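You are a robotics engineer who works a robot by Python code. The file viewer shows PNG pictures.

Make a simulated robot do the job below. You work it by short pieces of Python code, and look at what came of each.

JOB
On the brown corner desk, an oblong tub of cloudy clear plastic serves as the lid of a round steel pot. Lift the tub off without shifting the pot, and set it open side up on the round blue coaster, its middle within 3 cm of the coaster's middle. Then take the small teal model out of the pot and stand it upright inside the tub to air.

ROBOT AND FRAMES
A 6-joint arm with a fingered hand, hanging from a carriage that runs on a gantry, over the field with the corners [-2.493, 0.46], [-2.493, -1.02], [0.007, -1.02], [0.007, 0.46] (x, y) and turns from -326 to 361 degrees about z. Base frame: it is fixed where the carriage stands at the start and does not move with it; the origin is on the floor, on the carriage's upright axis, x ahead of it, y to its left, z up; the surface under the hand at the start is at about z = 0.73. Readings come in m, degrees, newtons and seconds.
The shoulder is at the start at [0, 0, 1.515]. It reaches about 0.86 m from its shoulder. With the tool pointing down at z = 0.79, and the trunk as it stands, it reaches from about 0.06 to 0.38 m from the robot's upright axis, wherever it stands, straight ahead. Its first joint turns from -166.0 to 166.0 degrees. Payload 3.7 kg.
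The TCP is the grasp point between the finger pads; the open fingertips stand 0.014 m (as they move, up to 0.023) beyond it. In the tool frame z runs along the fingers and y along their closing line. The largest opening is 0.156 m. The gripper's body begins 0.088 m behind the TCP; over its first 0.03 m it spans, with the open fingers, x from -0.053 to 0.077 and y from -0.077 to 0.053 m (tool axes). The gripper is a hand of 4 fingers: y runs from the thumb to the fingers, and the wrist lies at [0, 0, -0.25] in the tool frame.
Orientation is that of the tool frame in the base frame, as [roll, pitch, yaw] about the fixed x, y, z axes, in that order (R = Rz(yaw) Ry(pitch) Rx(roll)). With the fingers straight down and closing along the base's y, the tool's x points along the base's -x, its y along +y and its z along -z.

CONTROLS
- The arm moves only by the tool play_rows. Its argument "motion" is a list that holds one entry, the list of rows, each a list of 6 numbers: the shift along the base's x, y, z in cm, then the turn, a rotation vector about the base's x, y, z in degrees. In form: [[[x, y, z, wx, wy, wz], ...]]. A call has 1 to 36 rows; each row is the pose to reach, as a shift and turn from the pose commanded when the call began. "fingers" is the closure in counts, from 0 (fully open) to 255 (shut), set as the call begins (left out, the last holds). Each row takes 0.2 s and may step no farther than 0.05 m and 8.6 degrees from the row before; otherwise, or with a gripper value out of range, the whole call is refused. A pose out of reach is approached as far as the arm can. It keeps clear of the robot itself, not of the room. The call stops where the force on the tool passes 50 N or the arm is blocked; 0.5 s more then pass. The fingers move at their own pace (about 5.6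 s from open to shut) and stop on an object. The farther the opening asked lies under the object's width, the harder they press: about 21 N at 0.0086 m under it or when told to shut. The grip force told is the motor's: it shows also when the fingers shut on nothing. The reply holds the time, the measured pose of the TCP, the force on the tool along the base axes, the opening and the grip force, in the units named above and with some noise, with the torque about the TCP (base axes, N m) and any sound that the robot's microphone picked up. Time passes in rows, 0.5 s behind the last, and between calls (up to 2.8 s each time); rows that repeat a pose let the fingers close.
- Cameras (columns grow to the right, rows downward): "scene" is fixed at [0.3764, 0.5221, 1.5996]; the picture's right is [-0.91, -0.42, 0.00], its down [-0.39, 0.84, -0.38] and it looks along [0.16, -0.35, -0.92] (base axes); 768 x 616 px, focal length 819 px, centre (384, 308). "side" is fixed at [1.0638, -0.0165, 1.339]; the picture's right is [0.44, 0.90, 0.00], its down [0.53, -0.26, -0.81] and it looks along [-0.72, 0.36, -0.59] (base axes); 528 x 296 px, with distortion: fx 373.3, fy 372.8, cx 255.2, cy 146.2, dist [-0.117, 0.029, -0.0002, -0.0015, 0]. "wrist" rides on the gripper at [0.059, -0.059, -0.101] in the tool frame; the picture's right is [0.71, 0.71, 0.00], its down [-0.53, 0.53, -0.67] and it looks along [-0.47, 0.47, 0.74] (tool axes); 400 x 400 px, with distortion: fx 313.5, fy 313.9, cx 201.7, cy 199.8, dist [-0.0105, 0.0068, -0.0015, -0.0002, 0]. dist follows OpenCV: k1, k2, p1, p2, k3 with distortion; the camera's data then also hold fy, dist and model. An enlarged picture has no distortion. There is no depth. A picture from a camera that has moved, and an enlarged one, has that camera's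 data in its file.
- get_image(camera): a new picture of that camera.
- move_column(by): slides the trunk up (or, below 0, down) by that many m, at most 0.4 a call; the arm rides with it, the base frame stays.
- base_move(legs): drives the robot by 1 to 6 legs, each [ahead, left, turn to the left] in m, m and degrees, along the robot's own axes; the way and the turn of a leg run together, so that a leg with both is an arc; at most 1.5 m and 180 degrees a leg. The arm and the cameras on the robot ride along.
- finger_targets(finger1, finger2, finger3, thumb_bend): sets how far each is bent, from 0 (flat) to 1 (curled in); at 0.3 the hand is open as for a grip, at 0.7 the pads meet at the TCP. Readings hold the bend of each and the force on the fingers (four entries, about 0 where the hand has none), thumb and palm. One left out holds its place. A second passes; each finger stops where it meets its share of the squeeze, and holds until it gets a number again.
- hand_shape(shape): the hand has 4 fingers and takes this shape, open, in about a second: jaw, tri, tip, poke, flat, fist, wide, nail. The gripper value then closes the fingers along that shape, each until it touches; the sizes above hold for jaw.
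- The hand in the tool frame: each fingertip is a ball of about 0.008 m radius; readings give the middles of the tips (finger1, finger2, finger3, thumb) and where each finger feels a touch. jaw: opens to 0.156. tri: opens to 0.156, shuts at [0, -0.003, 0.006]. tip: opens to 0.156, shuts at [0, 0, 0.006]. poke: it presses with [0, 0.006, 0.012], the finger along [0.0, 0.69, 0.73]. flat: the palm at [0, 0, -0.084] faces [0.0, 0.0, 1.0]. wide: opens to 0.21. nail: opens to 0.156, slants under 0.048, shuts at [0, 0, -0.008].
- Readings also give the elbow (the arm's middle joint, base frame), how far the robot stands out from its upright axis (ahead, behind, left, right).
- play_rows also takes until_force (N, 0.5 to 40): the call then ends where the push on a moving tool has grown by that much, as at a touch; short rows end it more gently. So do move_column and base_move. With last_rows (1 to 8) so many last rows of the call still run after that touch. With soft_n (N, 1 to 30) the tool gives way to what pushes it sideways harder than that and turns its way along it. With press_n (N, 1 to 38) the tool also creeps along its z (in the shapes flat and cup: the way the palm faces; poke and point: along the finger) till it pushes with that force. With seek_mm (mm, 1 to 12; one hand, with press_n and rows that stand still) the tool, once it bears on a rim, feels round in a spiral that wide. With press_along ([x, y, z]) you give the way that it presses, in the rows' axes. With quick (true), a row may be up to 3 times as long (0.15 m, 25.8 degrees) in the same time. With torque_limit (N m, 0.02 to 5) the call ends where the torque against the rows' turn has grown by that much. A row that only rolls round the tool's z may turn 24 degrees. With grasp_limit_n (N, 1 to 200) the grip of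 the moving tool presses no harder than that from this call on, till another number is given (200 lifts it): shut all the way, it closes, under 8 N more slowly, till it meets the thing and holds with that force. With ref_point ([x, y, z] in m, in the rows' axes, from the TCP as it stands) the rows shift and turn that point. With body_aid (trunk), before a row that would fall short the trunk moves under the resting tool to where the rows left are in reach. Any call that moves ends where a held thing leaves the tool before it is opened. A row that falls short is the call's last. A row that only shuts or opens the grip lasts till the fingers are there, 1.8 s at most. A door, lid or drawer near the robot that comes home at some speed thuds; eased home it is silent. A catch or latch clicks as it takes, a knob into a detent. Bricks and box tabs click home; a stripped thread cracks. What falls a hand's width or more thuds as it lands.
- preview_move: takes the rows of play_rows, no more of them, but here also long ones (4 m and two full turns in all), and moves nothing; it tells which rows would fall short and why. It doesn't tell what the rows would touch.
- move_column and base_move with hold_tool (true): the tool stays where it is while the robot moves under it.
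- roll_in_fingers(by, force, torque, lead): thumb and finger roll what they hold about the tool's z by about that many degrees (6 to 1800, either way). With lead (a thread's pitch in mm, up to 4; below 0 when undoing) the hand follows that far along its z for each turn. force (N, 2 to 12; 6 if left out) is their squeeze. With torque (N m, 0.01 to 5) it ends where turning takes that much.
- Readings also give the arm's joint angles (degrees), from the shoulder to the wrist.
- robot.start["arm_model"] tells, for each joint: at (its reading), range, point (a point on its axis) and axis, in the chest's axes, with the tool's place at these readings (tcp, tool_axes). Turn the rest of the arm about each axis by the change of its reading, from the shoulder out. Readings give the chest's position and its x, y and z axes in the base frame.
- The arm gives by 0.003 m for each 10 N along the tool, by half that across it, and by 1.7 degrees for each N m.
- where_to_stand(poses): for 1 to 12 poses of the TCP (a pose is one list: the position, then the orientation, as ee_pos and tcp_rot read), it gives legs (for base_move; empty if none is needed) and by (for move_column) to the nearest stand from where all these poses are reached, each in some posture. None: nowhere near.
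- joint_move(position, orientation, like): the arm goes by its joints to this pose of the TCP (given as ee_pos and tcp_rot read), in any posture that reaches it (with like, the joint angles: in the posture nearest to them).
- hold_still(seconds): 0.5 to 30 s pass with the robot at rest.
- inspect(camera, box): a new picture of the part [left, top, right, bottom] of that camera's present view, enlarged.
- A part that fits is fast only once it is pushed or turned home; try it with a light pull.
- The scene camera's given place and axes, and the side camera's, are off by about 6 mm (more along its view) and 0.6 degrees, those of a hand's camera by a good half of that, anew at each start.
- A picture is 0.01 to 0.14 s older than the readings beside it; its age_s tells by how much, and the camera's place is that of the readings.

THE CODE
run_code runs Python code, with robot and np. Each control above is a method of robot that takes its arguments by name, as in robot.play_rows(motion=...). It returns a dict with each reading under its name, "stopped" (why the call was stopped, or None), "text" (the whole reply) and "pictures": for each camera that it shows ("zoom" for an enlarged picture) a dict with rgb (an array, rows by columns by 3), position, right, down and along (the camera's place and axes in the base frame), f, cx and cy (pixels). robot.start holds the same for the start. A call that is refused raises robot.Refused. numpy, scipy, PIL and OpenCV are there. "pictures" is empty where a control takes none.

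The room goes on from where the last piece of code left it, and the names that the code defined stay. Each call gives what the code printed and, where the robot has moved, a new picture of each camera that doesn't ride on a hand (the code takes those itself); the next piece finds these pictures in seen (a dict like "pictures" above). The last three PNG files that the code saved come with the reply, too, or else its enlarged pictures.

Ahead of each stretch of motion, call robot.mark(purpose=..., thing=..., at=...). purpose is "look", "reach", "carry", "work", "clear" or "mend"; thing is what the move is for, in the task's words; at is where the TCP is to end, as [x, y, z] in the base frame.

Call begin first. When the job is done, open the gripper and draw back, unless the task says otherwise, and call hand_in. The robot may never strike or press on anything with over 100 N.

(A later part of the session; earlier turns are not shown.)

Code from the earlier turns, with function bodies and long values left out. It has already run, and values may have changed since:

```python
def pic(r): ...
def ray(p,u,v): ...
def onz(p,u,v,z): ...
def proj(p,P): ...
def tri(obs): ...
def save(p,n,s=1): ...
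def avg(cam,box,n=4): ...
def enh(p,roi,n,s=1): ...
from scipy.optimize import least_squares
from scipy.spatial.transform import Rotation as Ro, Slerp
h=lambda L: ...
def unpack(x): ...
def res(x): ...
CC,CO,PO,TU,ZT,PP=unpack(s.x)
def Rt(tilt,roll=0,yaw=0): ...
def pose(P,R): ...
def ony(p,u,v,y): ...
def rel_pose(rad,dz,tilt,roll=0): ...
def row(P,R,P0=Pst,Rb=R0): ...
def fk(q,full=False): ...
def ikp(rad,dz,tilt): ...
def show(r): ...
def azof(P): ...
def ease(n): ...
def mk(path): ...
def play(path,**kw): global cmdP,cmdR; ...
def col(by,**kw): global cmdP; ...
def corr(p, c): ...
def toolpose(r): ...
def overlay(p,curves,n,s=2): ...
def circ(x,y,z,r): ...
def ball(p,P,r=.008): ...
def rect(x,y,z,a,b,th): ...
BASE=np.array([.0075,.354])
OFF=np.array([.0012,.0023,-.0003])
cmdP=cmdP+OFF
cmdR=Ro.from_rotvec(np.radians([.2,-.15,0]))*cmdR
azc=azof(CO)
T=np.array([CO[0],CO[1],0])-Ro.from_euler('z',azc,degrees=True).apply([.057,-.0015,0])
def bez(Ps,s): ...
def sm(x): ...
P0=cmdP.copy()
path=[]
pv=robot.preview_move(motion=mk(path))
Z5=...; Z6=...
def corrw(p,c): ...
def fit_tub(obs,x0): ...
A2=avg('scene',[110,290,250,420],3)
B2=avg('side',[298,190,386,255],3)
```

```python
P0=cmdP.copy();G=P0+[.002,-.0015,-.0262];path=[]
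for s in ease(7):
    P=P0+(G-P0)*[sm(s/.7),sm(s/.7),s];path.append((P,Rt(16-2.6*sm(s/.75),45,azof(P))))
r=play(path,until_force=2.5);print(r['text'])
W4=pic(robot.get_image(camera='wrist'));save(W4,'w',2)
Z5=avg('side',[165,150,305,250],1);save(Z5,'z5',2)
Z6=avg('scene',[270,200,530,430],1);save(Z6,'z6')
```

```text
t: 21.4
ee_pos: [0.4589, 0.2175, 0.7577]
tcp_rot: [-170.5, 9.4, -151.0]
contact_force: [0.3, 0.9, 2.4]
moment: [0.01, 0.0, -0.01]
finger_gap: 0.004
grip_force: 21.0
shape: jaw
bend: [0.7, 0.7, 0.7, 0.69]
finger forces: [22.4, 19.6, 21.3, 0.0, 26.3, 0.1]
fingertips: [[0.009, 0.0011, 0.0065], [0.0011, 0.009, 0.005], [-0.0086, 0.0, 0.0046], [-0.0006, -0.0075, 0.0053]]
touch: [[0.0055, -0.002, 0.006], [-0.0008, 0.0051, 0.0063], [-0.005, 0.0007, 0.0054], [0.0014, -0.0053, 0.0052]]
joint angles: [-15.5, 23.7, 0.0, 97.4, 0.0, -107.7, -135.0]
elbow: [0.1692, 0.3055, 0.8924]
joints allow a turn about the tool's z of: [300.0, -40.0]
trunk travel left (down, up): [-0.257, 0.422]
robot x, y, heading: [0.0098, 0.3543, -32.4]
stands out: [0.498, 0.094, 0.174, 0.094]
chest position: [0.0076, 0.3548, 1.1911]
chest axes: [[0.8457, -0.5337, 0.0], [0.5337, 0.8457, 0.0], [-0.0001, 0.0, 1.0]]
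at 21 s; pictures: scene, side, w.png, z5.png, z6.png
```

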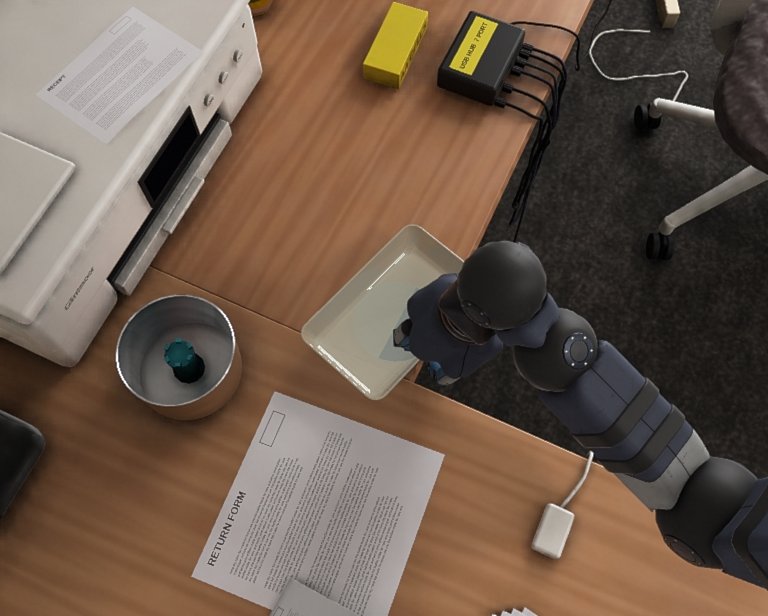

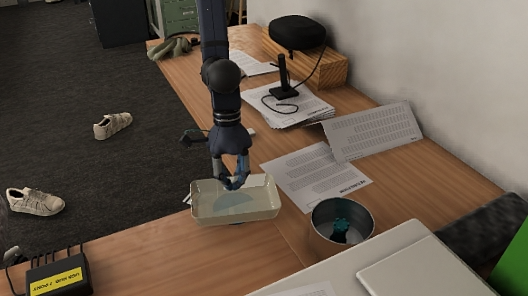

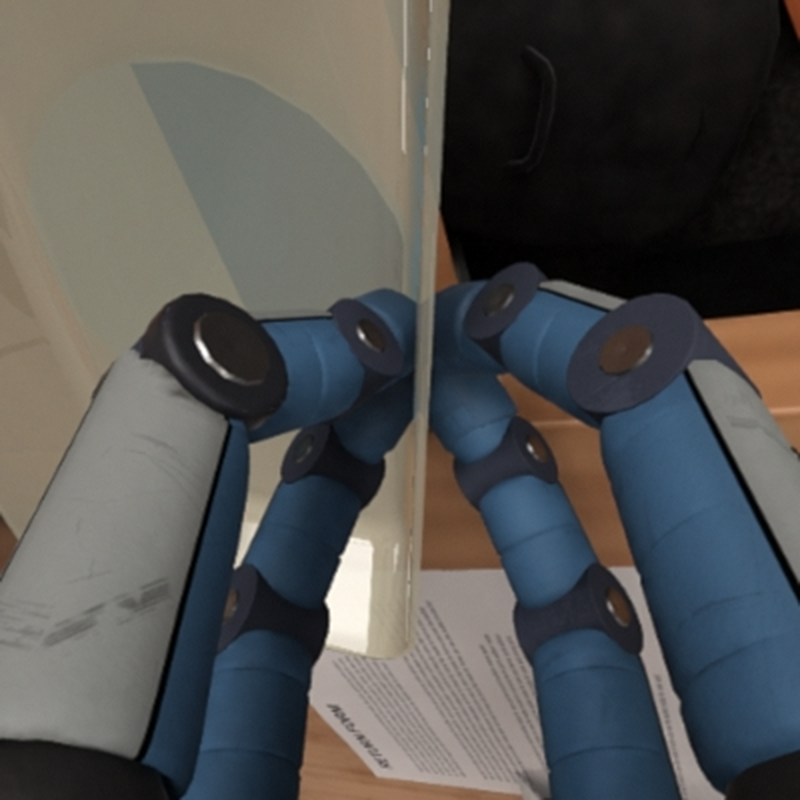

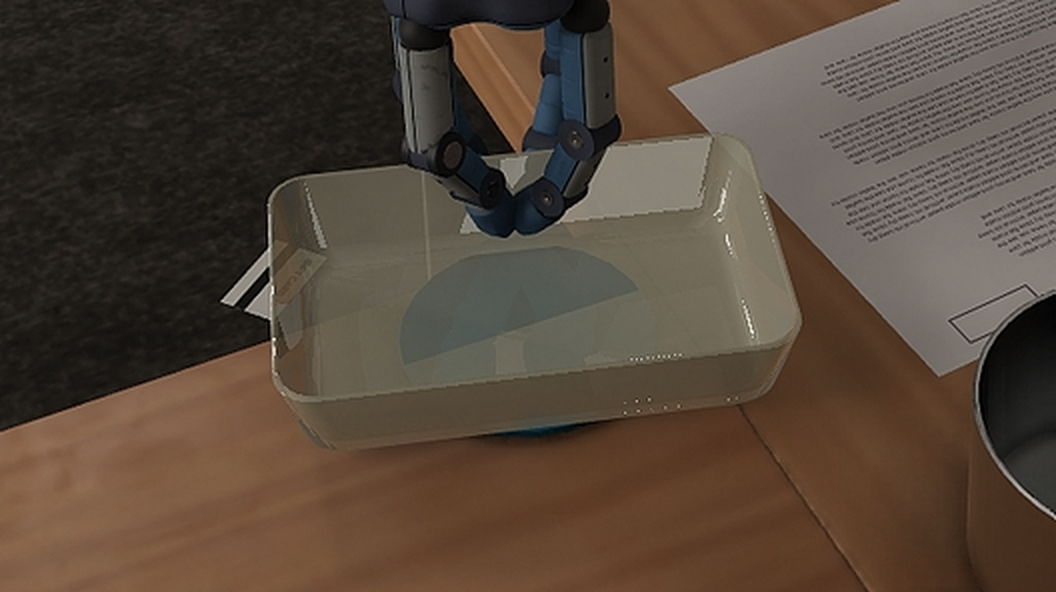

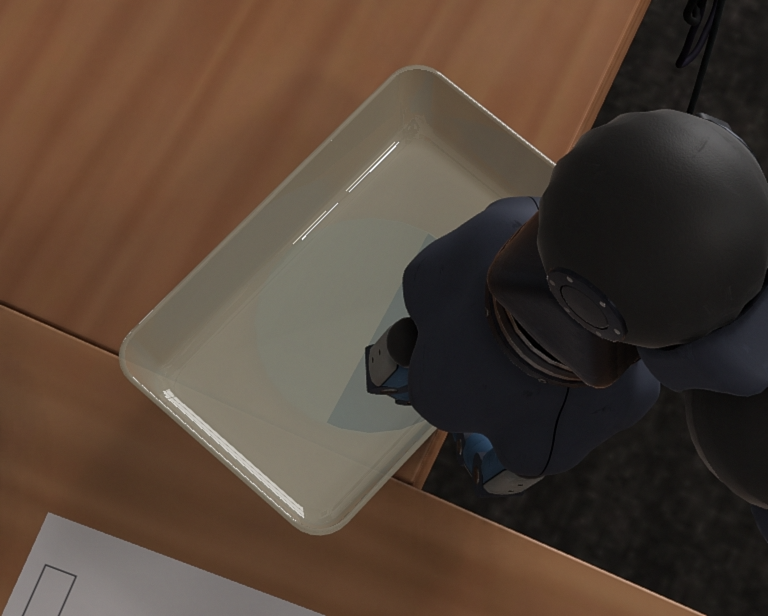

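```python
print('rook',tri([(corrw(A2,CC[0]),*np.mean([(375,238),(427,262),(427,320),(373,352),(321,328),(322,272)],0)),(corrw(B2,CC[1]),*np.mean(h([(480,256),(541,259),(579,299),(555,340),(491,337),(455,294)]),0))]))
RK=np.array([.6966,.3504])
P0=cmdP.copy();az0=azof(P0);rad=lambda a:np.array([np.cos(np.radians(a)),np.sin(np.radians(a)),0])
Q=np.r_[BASE,.868]+.637*rad(-1.5)
up=np.array([0,0,1.])-.22*rad(az0)
path=[]
for s in ease(19):
    P=bez([P0,P0+.04*up,P0+.07*up,P0+[.0,.0,.085],Q+[-.05,-.035,0],Q],s)
    t=13.4+8.6*sm((s-.05)/.45);ro=45*(1-sm((s-.27)/.73))
    path.append((P,Rt(t,ro,azof(P))))
    print(P,round(t,1),round(ro),ikp(np.linalg.norm(P[:2]-BASE),P[2]-1.19,t)[:3])
m=np.array(mk(path)[0]);print(max(np.degrees((b[1]*a[1].inv()).magnitude()) for a,b in zip(path,path[1:])))
print(ikp(.637,.868-1.015,22),ikp(.687,.785-1.015,22))
pv=robot.preview_move(motion=mk(path));print(pv['text'])
```

```text
rook (array([0.6968, 0.3505, 0.7901]), [0.0001, 0.0001])
[0.4595 0.2179 0.7584] 13.4 45 (array([  23.8,   97.6, -108. ]), 'sing deg', np.float64(23.6))
[0.4585 0.2182 0.7629] 13.4 45 (array([  23.9,   98.4, -108.9]), 'sing deg', np.float64(24.6))
[0.4572 0.2186 0.7697] 13.4 45 (array([  24.2,   99.5, -110.3]), 'sing deg', np.float64(26.1))
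[0.4556 0.2192 0.7783] 13.9 45 (array([  24.3,  101.3, -111.8]), 'sing deg', np.float64(27.7))
[0.4545 0.2199 0.788 ] 14.9 45 (array([  24.1,  103.7, -112.9]), 'sing deg', np.float64(29.2))
[0.4545 0.221  0.7982] 16.6 45 (array([  23.8,  106.3, -113.5]), 'sing deg', np.float64(30.2))
[0.4569 0.223  0.8085] 18.6 45 (array([  23.6,  108.7, -113.7]), 'sing deg', np.float64(30.7))
[0.4628 0.2266 0.8184] 20.5 42 (array([  23.9,  110.1, -113.4]), 'sing deg', np.float64(30.8))
[0.4734 0.2325 0.8279] 21.8 37 (array([  25.1,  109.8, -113.1]), 'sing deg', np.float64(30.6))
[0.4892 0.2413 0.8366] 22.0 31 (array([  27.6,  107.4, -113. ]), 'sing deg', np.float64(30.2))
[0.51   0.2531 0.8446] 22.0 24 (array([  30.8,  103.4, -112.2]), 'sing deg', np.float64(29.1))
[0.5345 0.2675 0.8515] 22.0 17 (array([  34.4,   98.1, -110.5]), 'sing deg', np.float64(27.0))
[0.5606 0.2832 0.8574] 22.0 11 (array([  38.3,   91.7, -108. ]), 'sing deg', np.float64(24.0))
[0.5857 0.2988 0.8619] 22.0 6 (array([  42.2,   84.8, -105. ]), 'sing deg', np.float64(20.5))
[0.6075 0.3127 0.8651] 22.0 3 (array([  45.7,   78.1, -101.9]), 'sing deg', np.float64(16.9))
[0.6244 0.3238 0.8669] 22.0 1 (array([ 48.7,  72.3, -99. ]), 'sing deg', np.float64(13.6))
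[0.6358 0.3315 0.8678] 22.0 0 (array([ 50.8,  67.9, -96.8]), 'sing deg', np.float64(11.0))
[0.6422 0.3359 0.868 ] 22.0 0 (array([ 52.1,  65.3, -95.4]), 'sing deg', np.float64(9.4))
[0.6443 0.3373 0.868 ] 22.0 0 (array([ 52.5,  64.4, -94.9]), 'sing deg', np.float64(8.9))
5.370326847944305
(array([  70.6,   64.8, -113.4]), 'sing deg', np.float64(28.3), 'elbow', array([ 0.332, -0.   , -0.079]), 'err', np.float64(0.0)) (array([ 72.7,  39.8, -90.5]), 'sing deg', np.float64(3.6), 'elbow', array([ 0.334, -0.   , -0.067]), 'err', np.float64(0.0))
every row is in reach
fingertips at the last pose, as now bent (base frame): [[0.638, 0.337, 0.859], [0.645, 0.345, 0.863], [0.653, 0.336, 0.866], [0.646, 0.328, 0.863]]
at 21 s; pictures: scene, side
```

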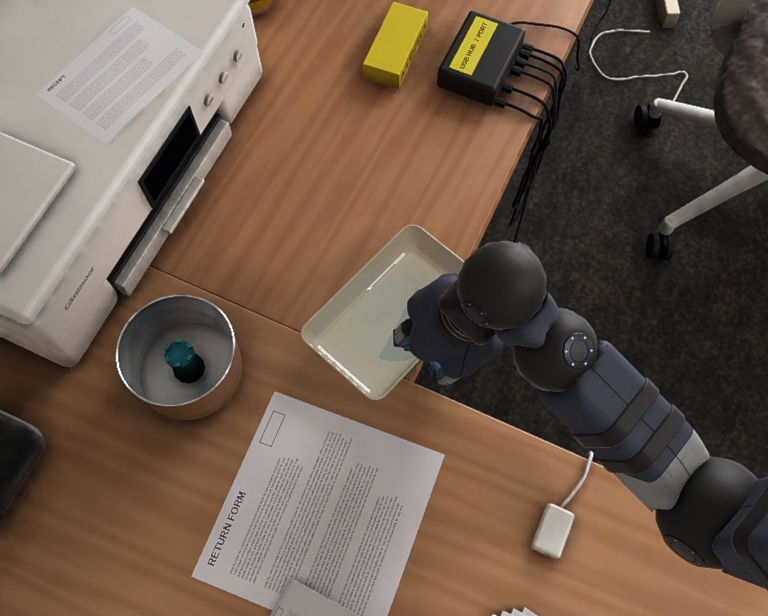

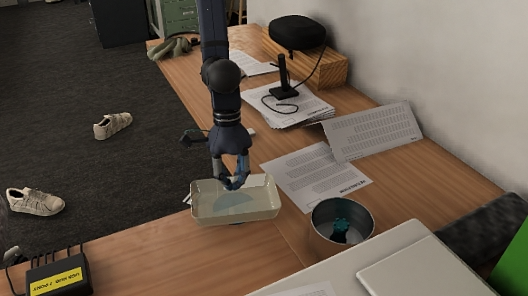

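```python
Q=np.r_[BASE,.858]+.642*rad(-1.2);path=[]
for s in ease(17):
    P=bez([P0,P0+.04*up,P0+.07*up,P0+[.0,.0,.085],Q+[-.05,-.035,0],Q],s)
    t=13.4+8.6*sm((s-.05)/.45);ro=45*(1-sm((s-.27)/.73))
    path.append((P,Rt(t,ro,azof(P))))
pv=robot.preview_move(motion=mk(path));print(pv['text'])
assert 'every row is in reach' in pv['text']
robot.mark(purpose='clear',thing='clear plastic tub',at=[float(v) for v in P0])
r=play([(cmdP,cmdR)],fingers=183);print(r['finger_gap'],r['contact_force'],r['finger forces'])
assert r['finger_gap']>.03
robot.mark(purpose='reach',thing='small teal model',at=[.6945,.3504,.785])
r=play(path);print(r['text'])
assert r['stopped'] is None
r=robot.finger_targets(finger1=.3,finger3=.3);print(r['text'])
r=col(-.188,hold_tool=True);print(r['text'])
W5=pic(robot.get_image(camera='wrist'));save(W5,'w',2)
```

```text
every row is in reach
fingertips at the last pose, as now bent (base frame): [[0.643, 0.341, 0.849], [0.65, 0.348, 0.853], [0.658, 0.339, 0.856], [0.651, 0.331, 0.853]]
0.0426 [-0.6, 0.4, 0.0] [0.0, 0.0, 0.0, 0.0, 0.1, 0.1]
t: 27.0
ee_pos: [0.6502, 0.3401, 0.8576]
tcp_rot: [-179.7, 21.7, 178.9]
contact_force: [0.4, 0.4, 0.1]
moment: [0.01, 0.03, 0.01]
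finger_gap: 0.0427
grip_force: 0.1
shape: jaw
bend: [0.59, 0.59, 0.59, 0.59]
finger forces: [0.0, 0.0, 0.1, 0.0, 0.0, 0.0]
fingertips: [[0.0297, 0.0002, 0.0064], [-0.0005, 0.0304, 0.0059], [-0.0301, -0.0003, 0.0079], [0.0003, -0.0304, 0.0061]]
joint angles: [-30.6, 53.0, 0.0, 61.2, -3.4, -92.5, -87.1]
elbow: [0.3004, 0.3456, 1.0143]
joints allow a turn about the tool's z of: [270.0, -90.0]
trunk travel left (down, up): [-0.257, 0.422]
robot x, y, heading: [0.0098, 0.3543, -32.4]
stands out: [0.599, 0.094, 0.388, 0.094]
chest position: [0.0075, 0.3548, 1.1911]
chest axes: [[0.8457, -0.5337, 0.0], [0.5337, 0.8457, 0.0], [0.0, 0.0, 1.0]]
t: 28.3
ee_pos: [0.6502, 0.3401, 0.8577]
tcp_rot: [-179.7, 21.8, 178.9]
contact_force: [-0.7, -0.1, 0.5]
mean force: [0.0, -0.03, 0.24]
moment: [-0.01, -0.01, 0.01]
finger_gap: 0.0601
grip_force: 0.1
shape: fingers
bend: [0.39, 0.59, 0.38, 0.59]
finger forces: [0.0, 0.0, 0.0, 0.0, 0.0, 0.1]
fingertips: [[0.0693, 0.0, 0.0088], [-0.0005, 0.0304, 0.0059], [-0.0691, 0.0, 0.0091], [0.0003, -0.0304, 0.0061]]
joint angles: [-30.7, 52.9, 0.0, 61.3, -3.1, -92.5, -87.3]
elbow: [0.3004, 0.3456, 1.0143]
trunk travel left (down, up): [-0.257, 0.422]
robot x, y, heading: [0.0098, 0.3543, -32.4]
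stands out: [0.62, 0.094, 0.388, 0.094]
chest position: [0.0075, 0.3548, 1.1911]
chest axes: [[0.8457, -0.5337, 0.0], [0.5337, 0.8457, 0.0], [0.0, 0.0, 1.0]]
t: 31.6
ee_pos: [0.6484, 0.3405, 0.8586]
tcp_rot: [-179.7, 21.8, 178.9]
contact_force: [0.0, -0.7, -1.0]
moment: [0.03, 0.0, -0.05]
finger_gap: 0.0761
grip_force: 0.1
shape: fingers
bend: [0.3, 0.59, 0.3, 0.59]
finger forces: [0.1, 0.0, 0.1, 0.0, 0.0, 0.0]
fingertips: [[0.0861, 0.0, 0.0048], [-0.0005, 0.0304, 0.0059], [-0.0859, 0.0002, 0.0059], [0.0006, -0.0291, 0.0057]]
joint angles: [-31.0, 72.3, 0.0, 62.1, -0.7, -112.6, -89.5]
elbow: [0.342, 0.3465, 0.9325]
trunk travel left (down, up): [-0.069, 0.61]
robot x, y, heading: [0.0098, 0.3543, -32.4]
stands out: [0.633, 0.094, 0.388, 0.094]
chest position: [0.0082, 0.3547, 1.0002]
chest axes: [[0.8457, -0.5337, 0.0], [0.5337, 0.8457, 0.0], [0.0, 0.0, 1.0]]
at 32 s; pictures: scene, side, w.png
```

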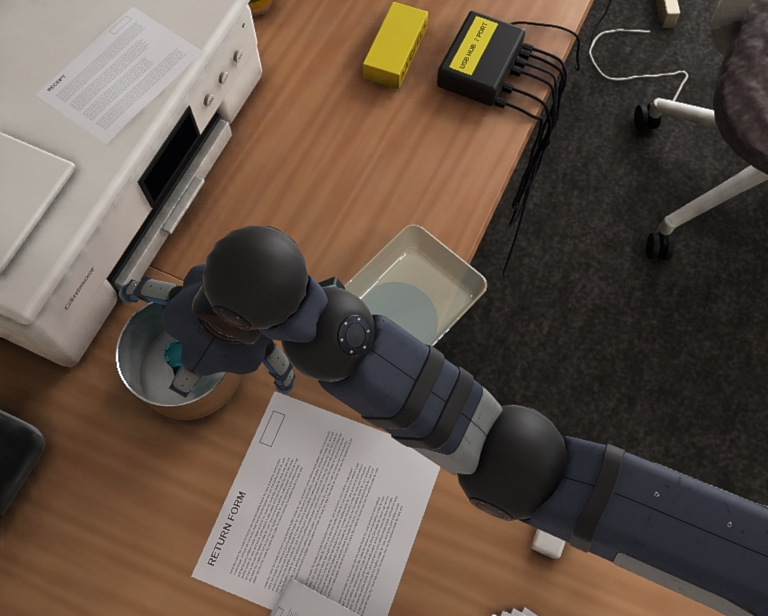

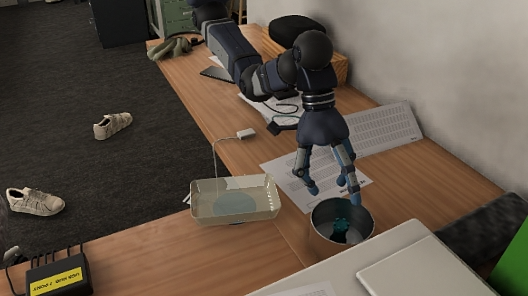

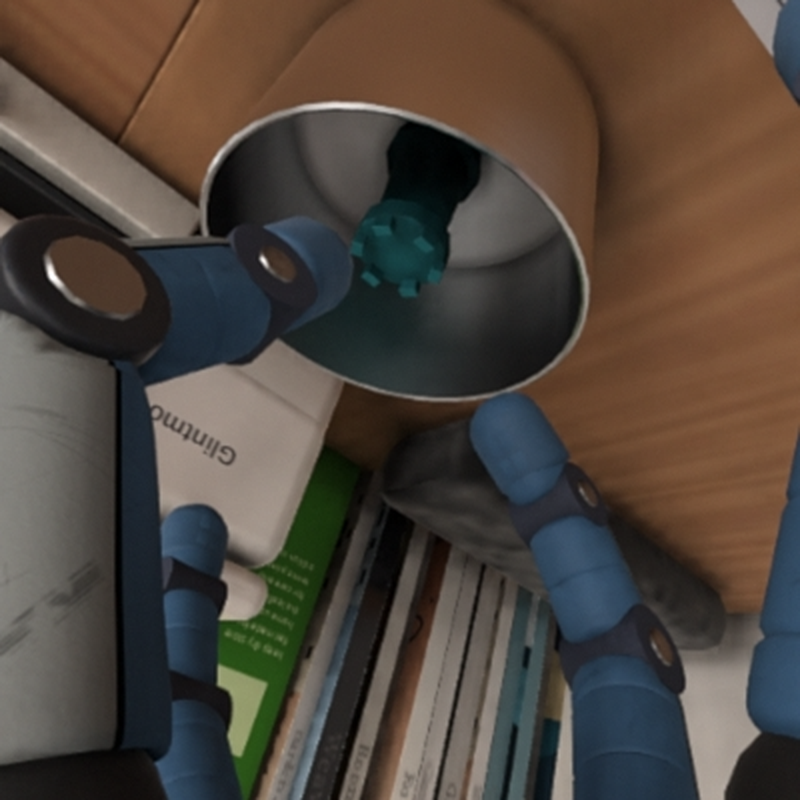

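```python
Pm,Rm=toolpose(r);print(Pm,cmdP,W5['position']-Rm.apply([.0586,-.0586,-.101]))
Pm=np.array([.6492,.3403,.858])
tl=[[.086,0,.006],[0,.030,.006],[-.086,0,.006],[0,-.030,.006]]
tips=[Pm+Rm.apply(t) for t in tl]
cur=[circ(*PO),circ(.6968,.3505,.790,.0135)]
overlay(W5,cur+[ball(W5,t) for t in tips],'w')
Z7=avg('side',[275,160,395,250],2);q=corrw(Z7,CC[1]);overlay(q,cur+[ball(q,t) for t in tips],'z7')
Z8=avg('scene',[100,260,310,430],2);q=corrw(Z8,CC[0]);overlay(q,cur+[ball(q,t) for t in tips],'z8',1)
```

```text
[0.6484 0.3405 0.8586] [0.6494 0.3406 0.858 ] [0.6482 0.3398 0.8588]
at 32 s; pictures: w.png, z7.png, z8.png
```

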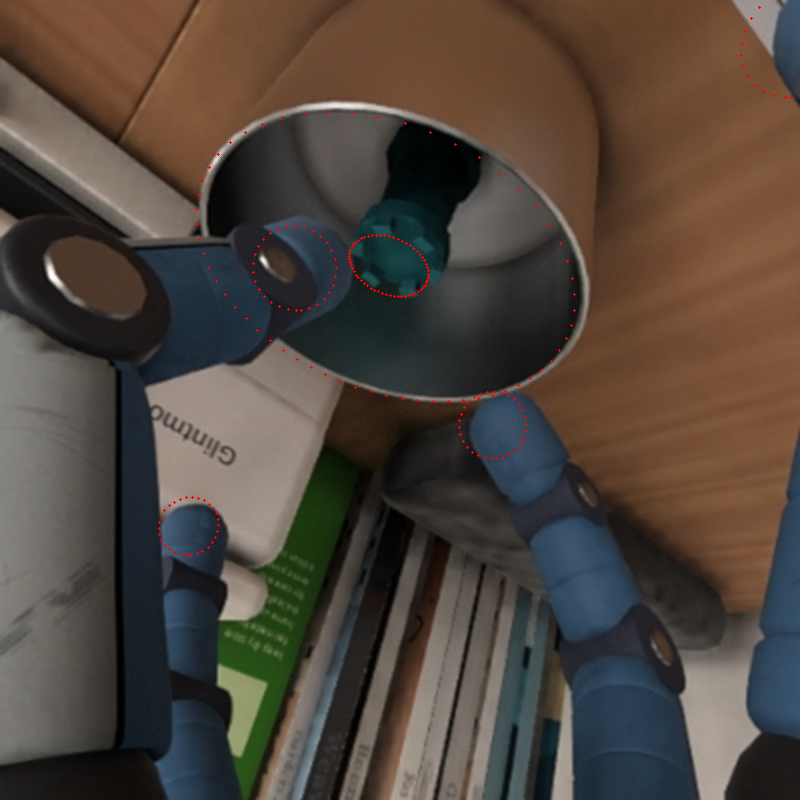

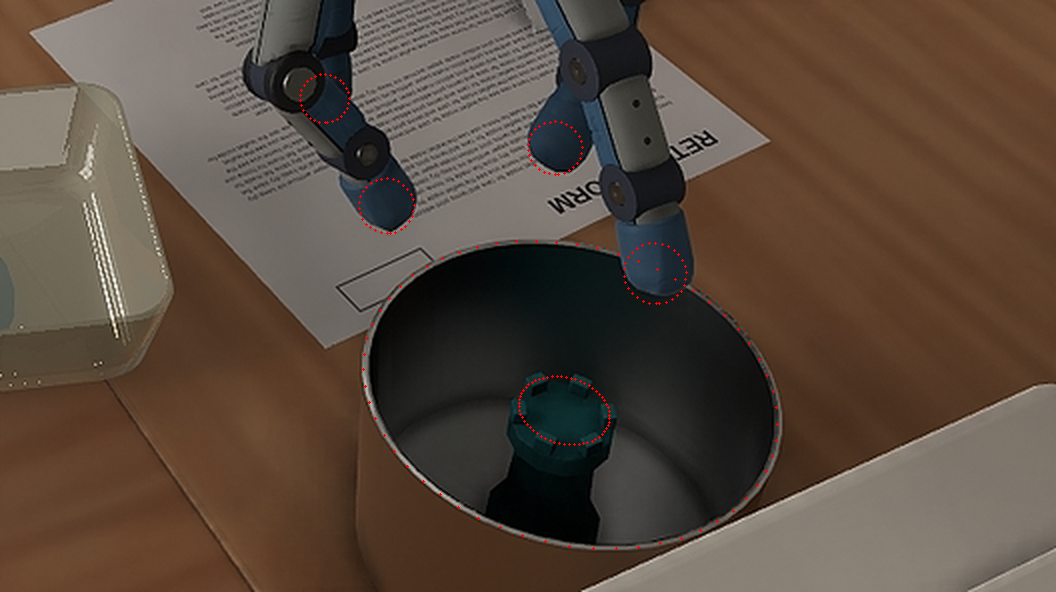

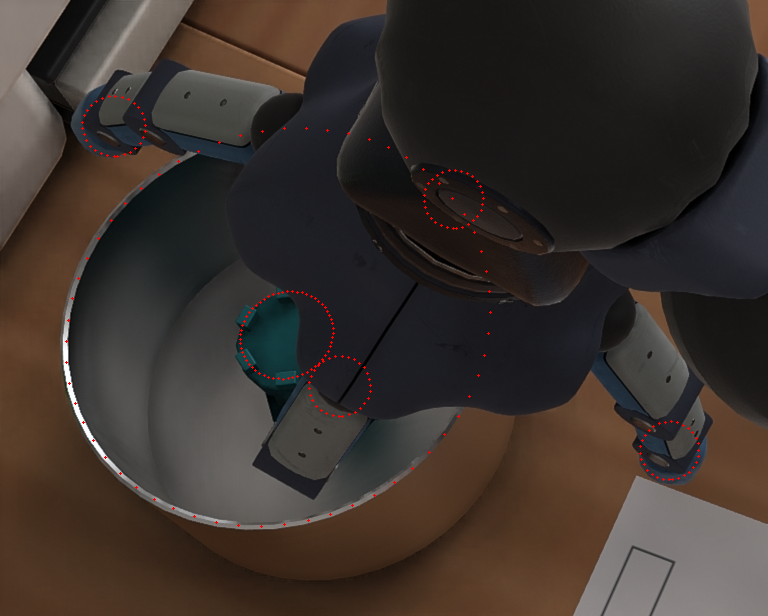

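```python
cmdP=np.array([.6490,.3403,.8583]);cmdR=Rm
GR=np.array([.6944,.3505,.7856]);H=GR+[0,0,.021];P0=cmdP.copy()
path=[]
for s in ease(8):
    P=bez([P0,np.r_[H[:2],P0[2]-.008],H],s);path.append((P,Rt(22,0,azof(P))))
pv=robot.preview_move(motion=mk(path+[(GR,Rt(22,0,azof(GR)))]));print(pv['text'])
assert 'every row is in reach' in pv['text']
r=play(path);print(r['text'])
def views(r,cur,sbox=[275,160,395,250],cbox=[70,260,280,430]):
    global W5,Z7,Z8
    Pm,Rm=toolpose(r);tips=[Pm+Rm.apply(t) for t in r['fingertips']]
    W5=pic(robot.get_image(camera='wrist'));q=corr(W5,np.r_[0,0,0,np.radians([-.15,-.7,0])]);overlay(q,cur+[ball(q,t) for t in tips],'w')
    Z7=avg('side',sbox,2);q=corrw(Z7,CC[1]);q['rgb']=(255*np.clip(q['f32']/200,0,1)**.7).astype(np.uint8);overlay(q,cur+[ball(q,t) for t in tips],'z7')
    Z8=avg('scene',cbox,2);q=corrw(Z8,CC[0]);overlay(q,cur+[ball(q,t) for t in tips],'z8',1)
views(r,cur)
```

```text
every row is in reach
fingertips at the last pose, as now bent (base frame): [[0.617, 0.35, 0.748], [0.697, 0.38, 0.78], [0.776, 0.349, 0.812], [0.696, 0.321, 0.78]]
t: 33.4
ee_pos: [0.6947, 0.3499, 0.8059]
tcp_rot: [179.8, 22.1, 179.6]
contact_force: [0.4, 0.3, 0.1]
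moment: [0.01, 0.01, -0.01]
finger_gap: 0.0761
grip_force: 0.1
shape: fingers
bend: [0.3, 0.59, 0.3, 0.59]
finger forces: [0.0, 0.1, 0.0, 0.1, 0.0, 0.0]
fingertips: [[0.0861, 0.0, 0.0048], [-0.0005, 0.0304, 0.0059], [-0.0859, 0.0002, 0.0059], [0.0006, -0.0291, 0.0057]]
joint angles: [-32.2, 76.4, 0.0, 39.2, 3.8, -93.5, -93.5]
elbow: [0.3473, 0.3524, 0.953]
joints allow a turn about the tool's z of: [270.0, -80.0]
trunk travel left (down, up): [-0.069, 0.61]
robot x, y, heading: [0.0098, 0.3543, -32.4]
stands out: [0.666, 0.094, 0.42, 0.094]
chest position: [0.0081, 0.3547, 1.0003]
chest axes: [[0.8457, -0.5337, 0.0], [0.5337, 0.8457, -0.0001], [0.0001, 0.0, 1.0]]
at 33 s; pictures: scene, side, w.png, z7.png, z8.png
```

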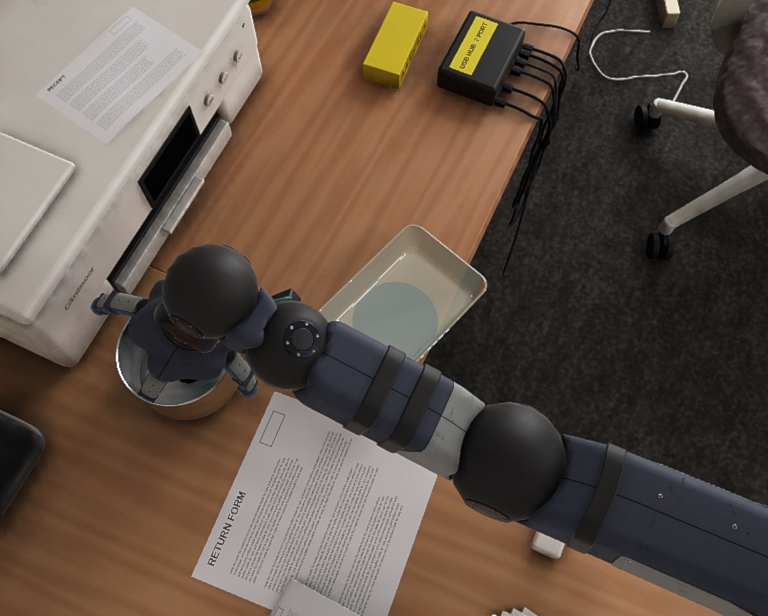

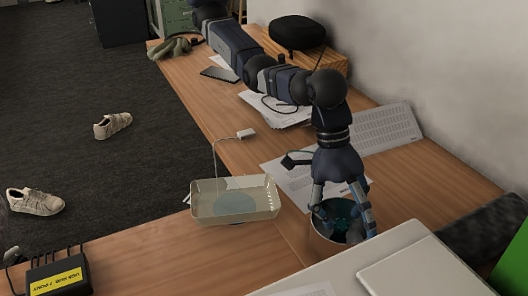

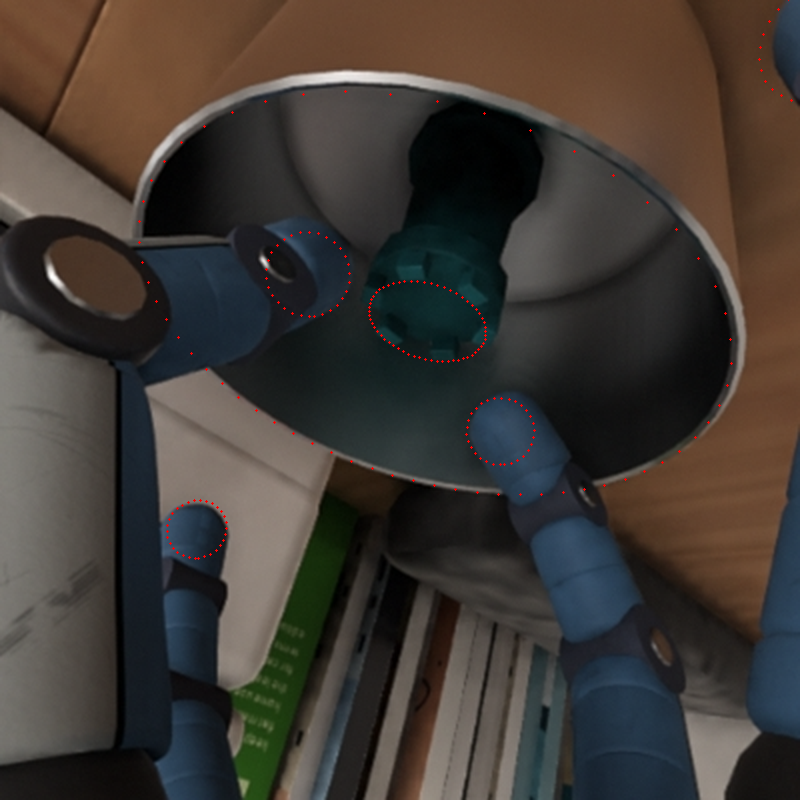

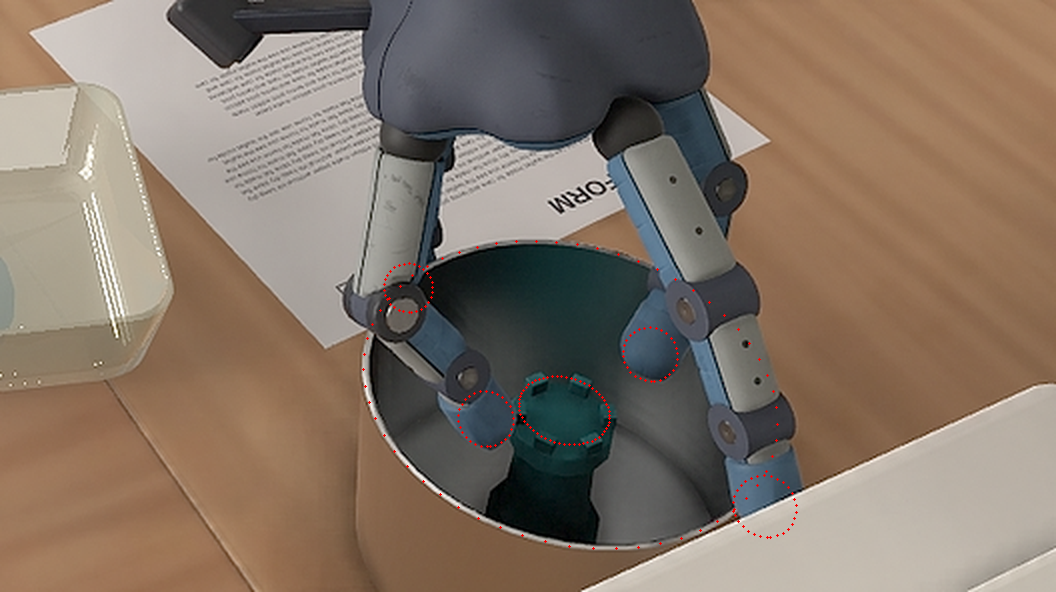

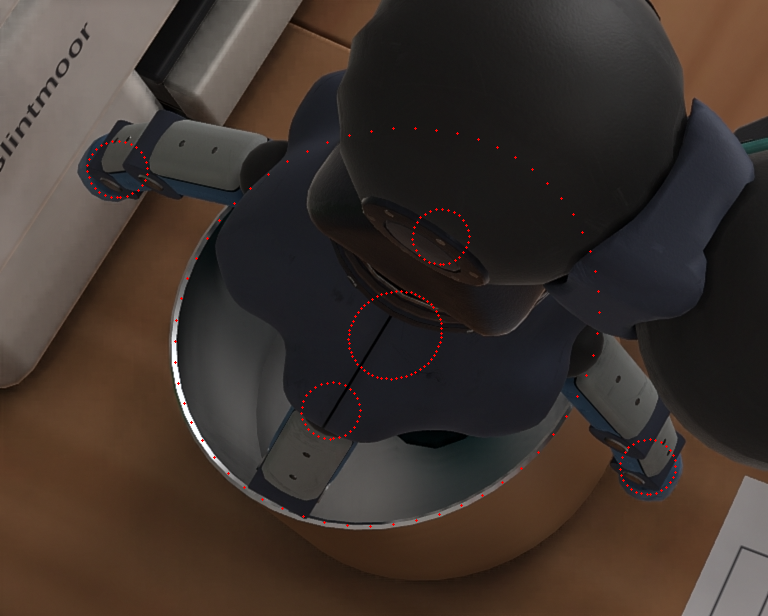

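```python
P0=cmdP.copy();G=P0+[-.0005,0,-.0208]
path=[(P0+(G-P0)*s,cmdR) for s in (.2,.45,.7,.9,1)]
r=play(path,until_force=2.5);print(r['text'])
if r['stopped'] is None and max(r['finger forces'])<1:
    r=robot.finger_targets(finger2=.68,thumb_bend=.68);print(r['text'])
views(r,cur)
```

```text
t: 34.7
ee_pos: [0.6944, 0.3496, 0.7865]
tcp_rot: [179.8, 22.1, 179.6]
contact_force: [-0.1, -0.5, -0.3]
moment: [0.01, -0.02, -0.03]
finger_gap: 0.0761
grip_force: 0.1
shape: fingers
bend: [0.3, 0.59, 0.3, 0.59]
finger forces: [0.0, 0.4, 0.0, 0.0, 0.0, 0.0]
fingertips: [[0.0861, 0.0, 0.0048], [-0.0005, 0.0304, 0.0059], [-0.0859, 0.0002, 0.0059], [0.0006, -0.0291, 0.0057]]
joint angles: [-32.4, 74.3, 0.0, 39.7, 5.2, -91.9, -94.8]
elbow: [0.3455, 0.354, 0.9426]
joints allow a turn about the tool's z of: [290.0, -110.0]
trunk travel left (down, up): [-0.069, 0.61]
robot x, y, heading: [0.0098, 0.3543, -32.4]
stands out: [0.666, 0.094, 0.419, 0.094]
chest position: [0.0082, 0.3546, 1.0003]
chest axes: [[0.8457, -0.5337, 0.0], [0.5337, 0.8457, -0.0001], [0.0, 0.0001, 1.0]]
t: 36.0
ee_pos: [0.696, 0.3511, 0.7898]
tcp_rot: [179.5, 22.3, 179.7]
contact_force: [-0.2, 0.3, 2.5]
mean force: [-0.21, -0.45, 1.67]
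moment: [0.15, -0.04, 0.01]
finger_gap: 0.0715
grip_force: 9.3
shape: fingers
bend: [0.3, 0.54, 0.3, 0.69]
finger forces: [0.0, 9.1, 0.0, 0.0, 8.7, 0.0]
fingertips: [[0.0861, 0.0, 0.0048], [-0.0022, 0.0361, 0.0131], [-0.0859, 0.0002, 0.0059], [-0.0006, -0.0047, 0.0043]]
touch: [-, [-0.0016, 0.0303, 0.0123], -, [0.0002, 0.0007, 0.0057]]
joint angles: [-32.5, 74.3, 0.0, 40.1, 6.0, -92.1, -95.4]
elbow: [0.3455, 0.354, 0.9426]
trunk travel left (down, up): [-0.069, 0.61]
robot x, y, heading: [0.0098, 0.3543, -32.4]
stands out: [0.666, 0.094, 0.42, 0.094]
chest position: [0.0085, 0.3549, 1.0004]
chest axes: [[0.8457, -0.5337, 0.0001], [0.5337, 0.8457, 0.0003], [-0.0002, -0.0002, 1.0]]
at 36 s; pictures: scene, side, w.png, z7.png, z8.png
```

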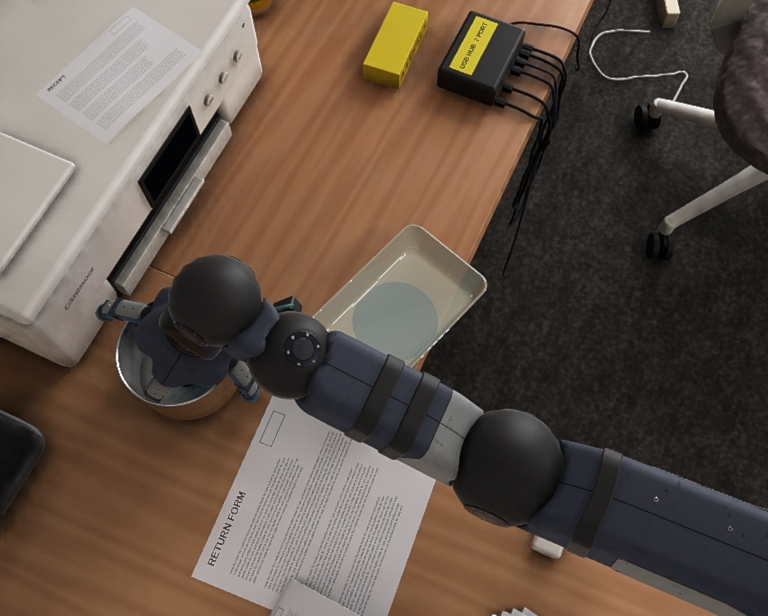

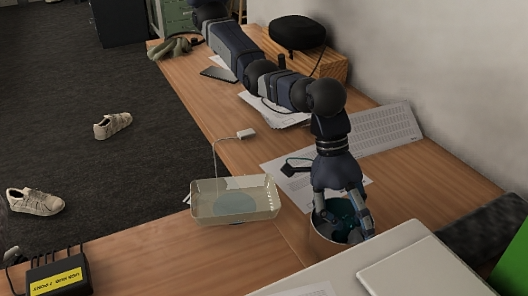

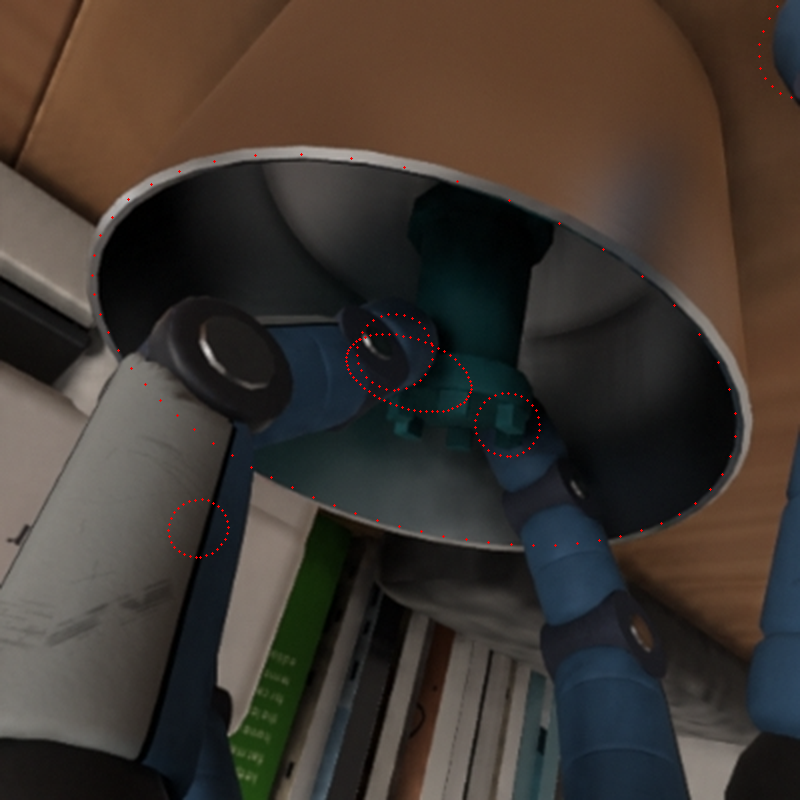

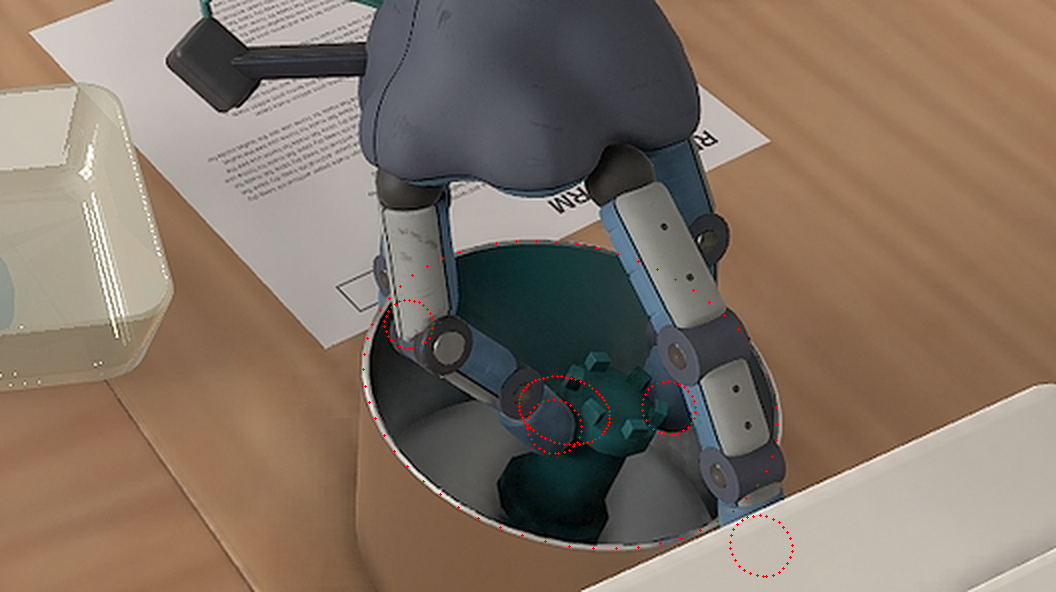

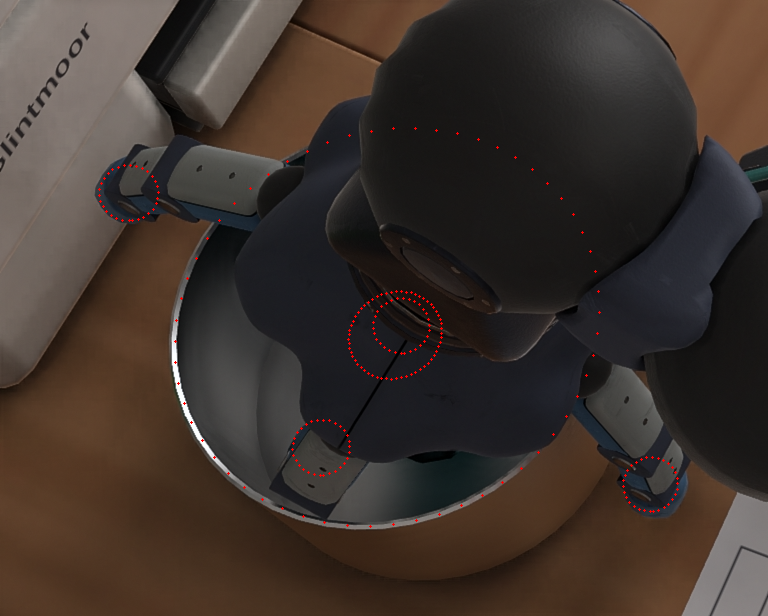

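```python
def gam(p,n,s=1,top=170,g=.6): save({'rgb':(255*np.clip(p['f32']/top,0,1)**g).astype(np.uint8)},n,s)
W6=avg('wrist',[130,70,370,310],4);gam(W6,'w',2)
B3=avg('side',[305,185,385,250],4);gam(B3,'b',2)
A3=avg('scene',[105,340,235,440],4);gam(A3,'a')
Pm,Rm=toolpose(r);print([Pm+Rm.apply(t) for t in r['fingertips']]);print(W6['position']-Rm.apply([.0586,-.0586,-.101]))
```

```text
[array([0.6182, 0.3515, 0.7527]), array([0.7031, 0.3873, 0.7788]), array([0.7777, 0.3509, 0.8169]), array([0.6982, 0.3464, 0.786 ])]
[0.6953 0.3503 0.7895]
at 36 s; pictures: w.png, b.png, a.png
```

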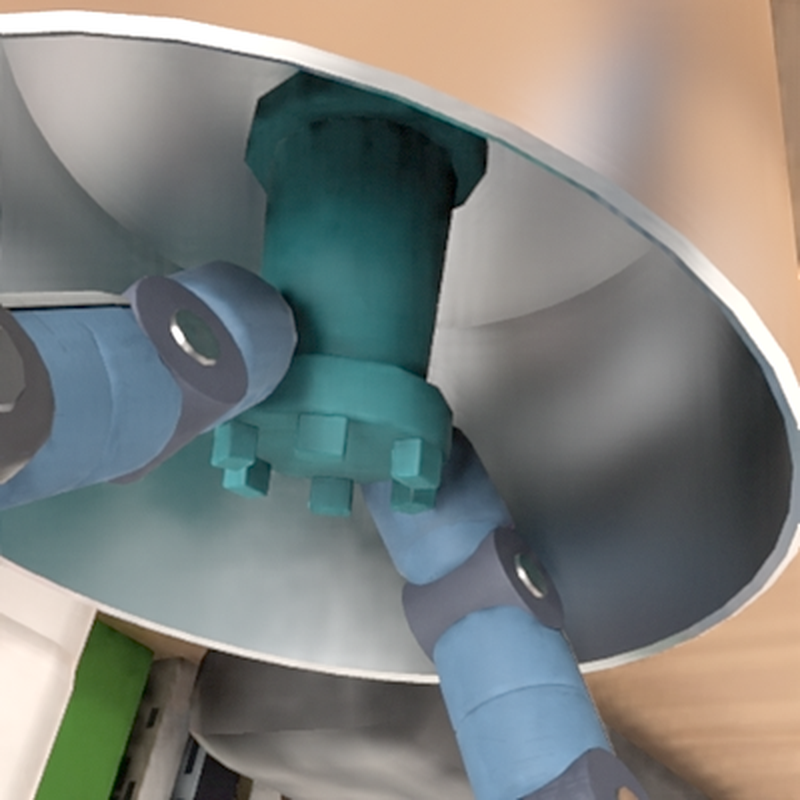

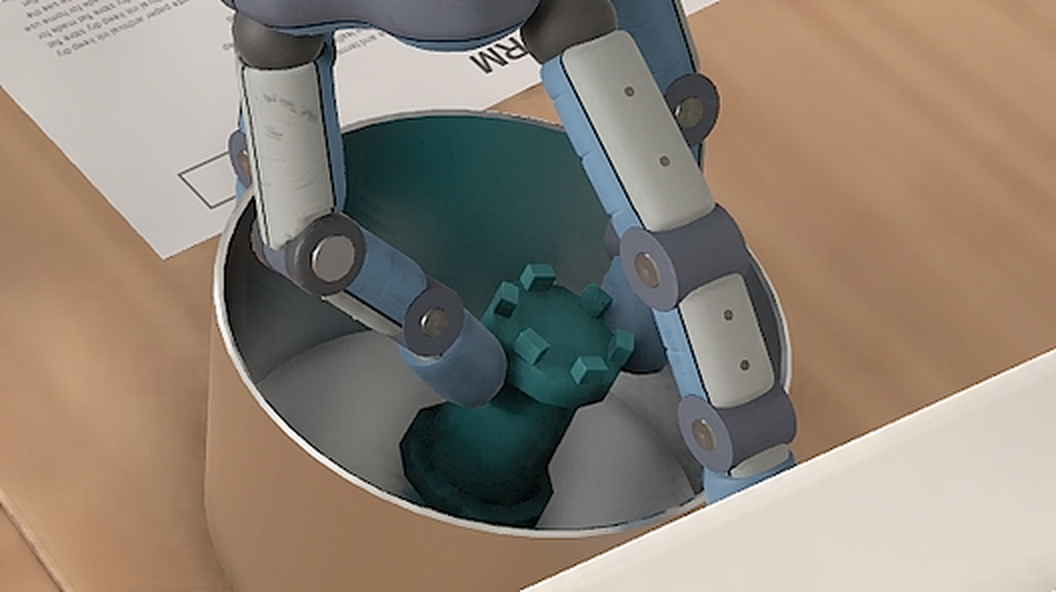

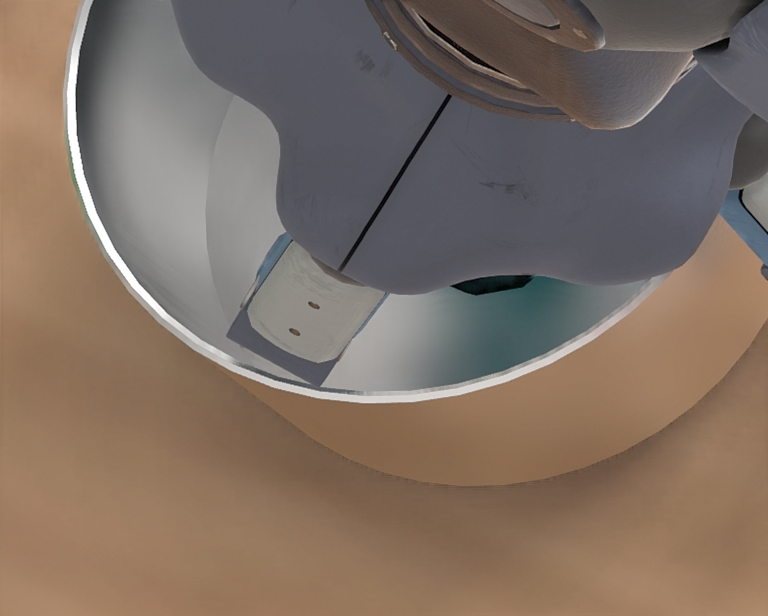

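```python
WC=np.r_[0,0,0,np.radians([-.15,-.7,0])]
qw=corr(W6,WC);qs=corrw(B3,CC[1])
top=tri([(qw,*np.mean(h([(233,448),(321,437),(412,466),(412,505),(329,507),(245,486)]),0)),(qs,*np.mean(h([(538,271),(597,295),(624,342),(589,365),(530,343),(506,297)]),0))])
base=tri([(qw,*h([(366,160)])[0]),(qs,*h([(476,465)])[0])])
print(top,base);d=top[0]-base[0];print(d,np.degrees(np.arctan2(d[:2],d[2])))
```

```text
(array([0.6991, 0.3683, 0.7914]), [0.0001, 0.0001]) (array([0.6943, 0.3561, 0.7437]), [0.0004, 0.0004])
[0.0048 0.0122 0.0477] [ 5.7463 14.3467]
at 36 s; pictures: none, as the robot has not moved
```

```python
robot.mark(purpose='mend',thing='small teal model',at=[.6944,.35,.786])
r=robot.finger_targets(thumb_bend=.635);print(r['text'])
W6=avg('wrist',[130,70,370,310],4);gam(W6,'w',2)
B3=avg('side',[305,185,385,250],4);gam(B3,'b',2)
Pm,Rm=toolpose(r);print([Pm+Rm.apply(t) for t in r['fingertips']])
```

```text
t: 37.0
ee_pos: [0.6945, 0.3495, 0.7862]
tcp_rot: [179.8, 22.2, 179.7]
contact_force: [1.0, 0.2, -0.2]
mean force: [0.28, -0.05, 0.63]
moment: [-0.01, 0.04, 0.01]
finger_gap: 0.0737
grip_force: 0.0
shape: fingers
bend: [0.3, 0.54, 0.3, 0.63]
finger forces: [0.0, 0.0, 0.1, 0.0, 0.0, 0.1]
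fingertips: [[0.0861, 0.0, 0.0048], [-0.0022, 0.0361, 0.0131], [-0.0859, 0.0002, 0.0059], [0.0004, -0.0205, 0.0061]]
joint angles: [-32.3, 74.3, 0.0, 39.6, 5.4, -91.8, -95.0]
elbow: [0.3455, 0.354, 0.9426]
trunk travel left (down, up): [-0.069, 0.61]
robot x, y, heading: [0.0098, 0.3543, -32.4]
stands out: [0.667, 0.094, 0.418, 0.094]
chest position: [0.0082, 0.3547, 1.0003]
chest axes: [[0.8457, -0.5337, 0.0], [0.5337, 0.8457, 0.0], [0.0, 0.0, 1.0]]
[array([0.6166, 0.3499, 0.7492]), array([0.7016, 0.3856, 0.775 ]), array([0.7763, 0.3493, 0.8132]), array([0.6964, 0.329 , 0.7803])]
at 37 s; pictures: scene, side, w.png, b.png
```

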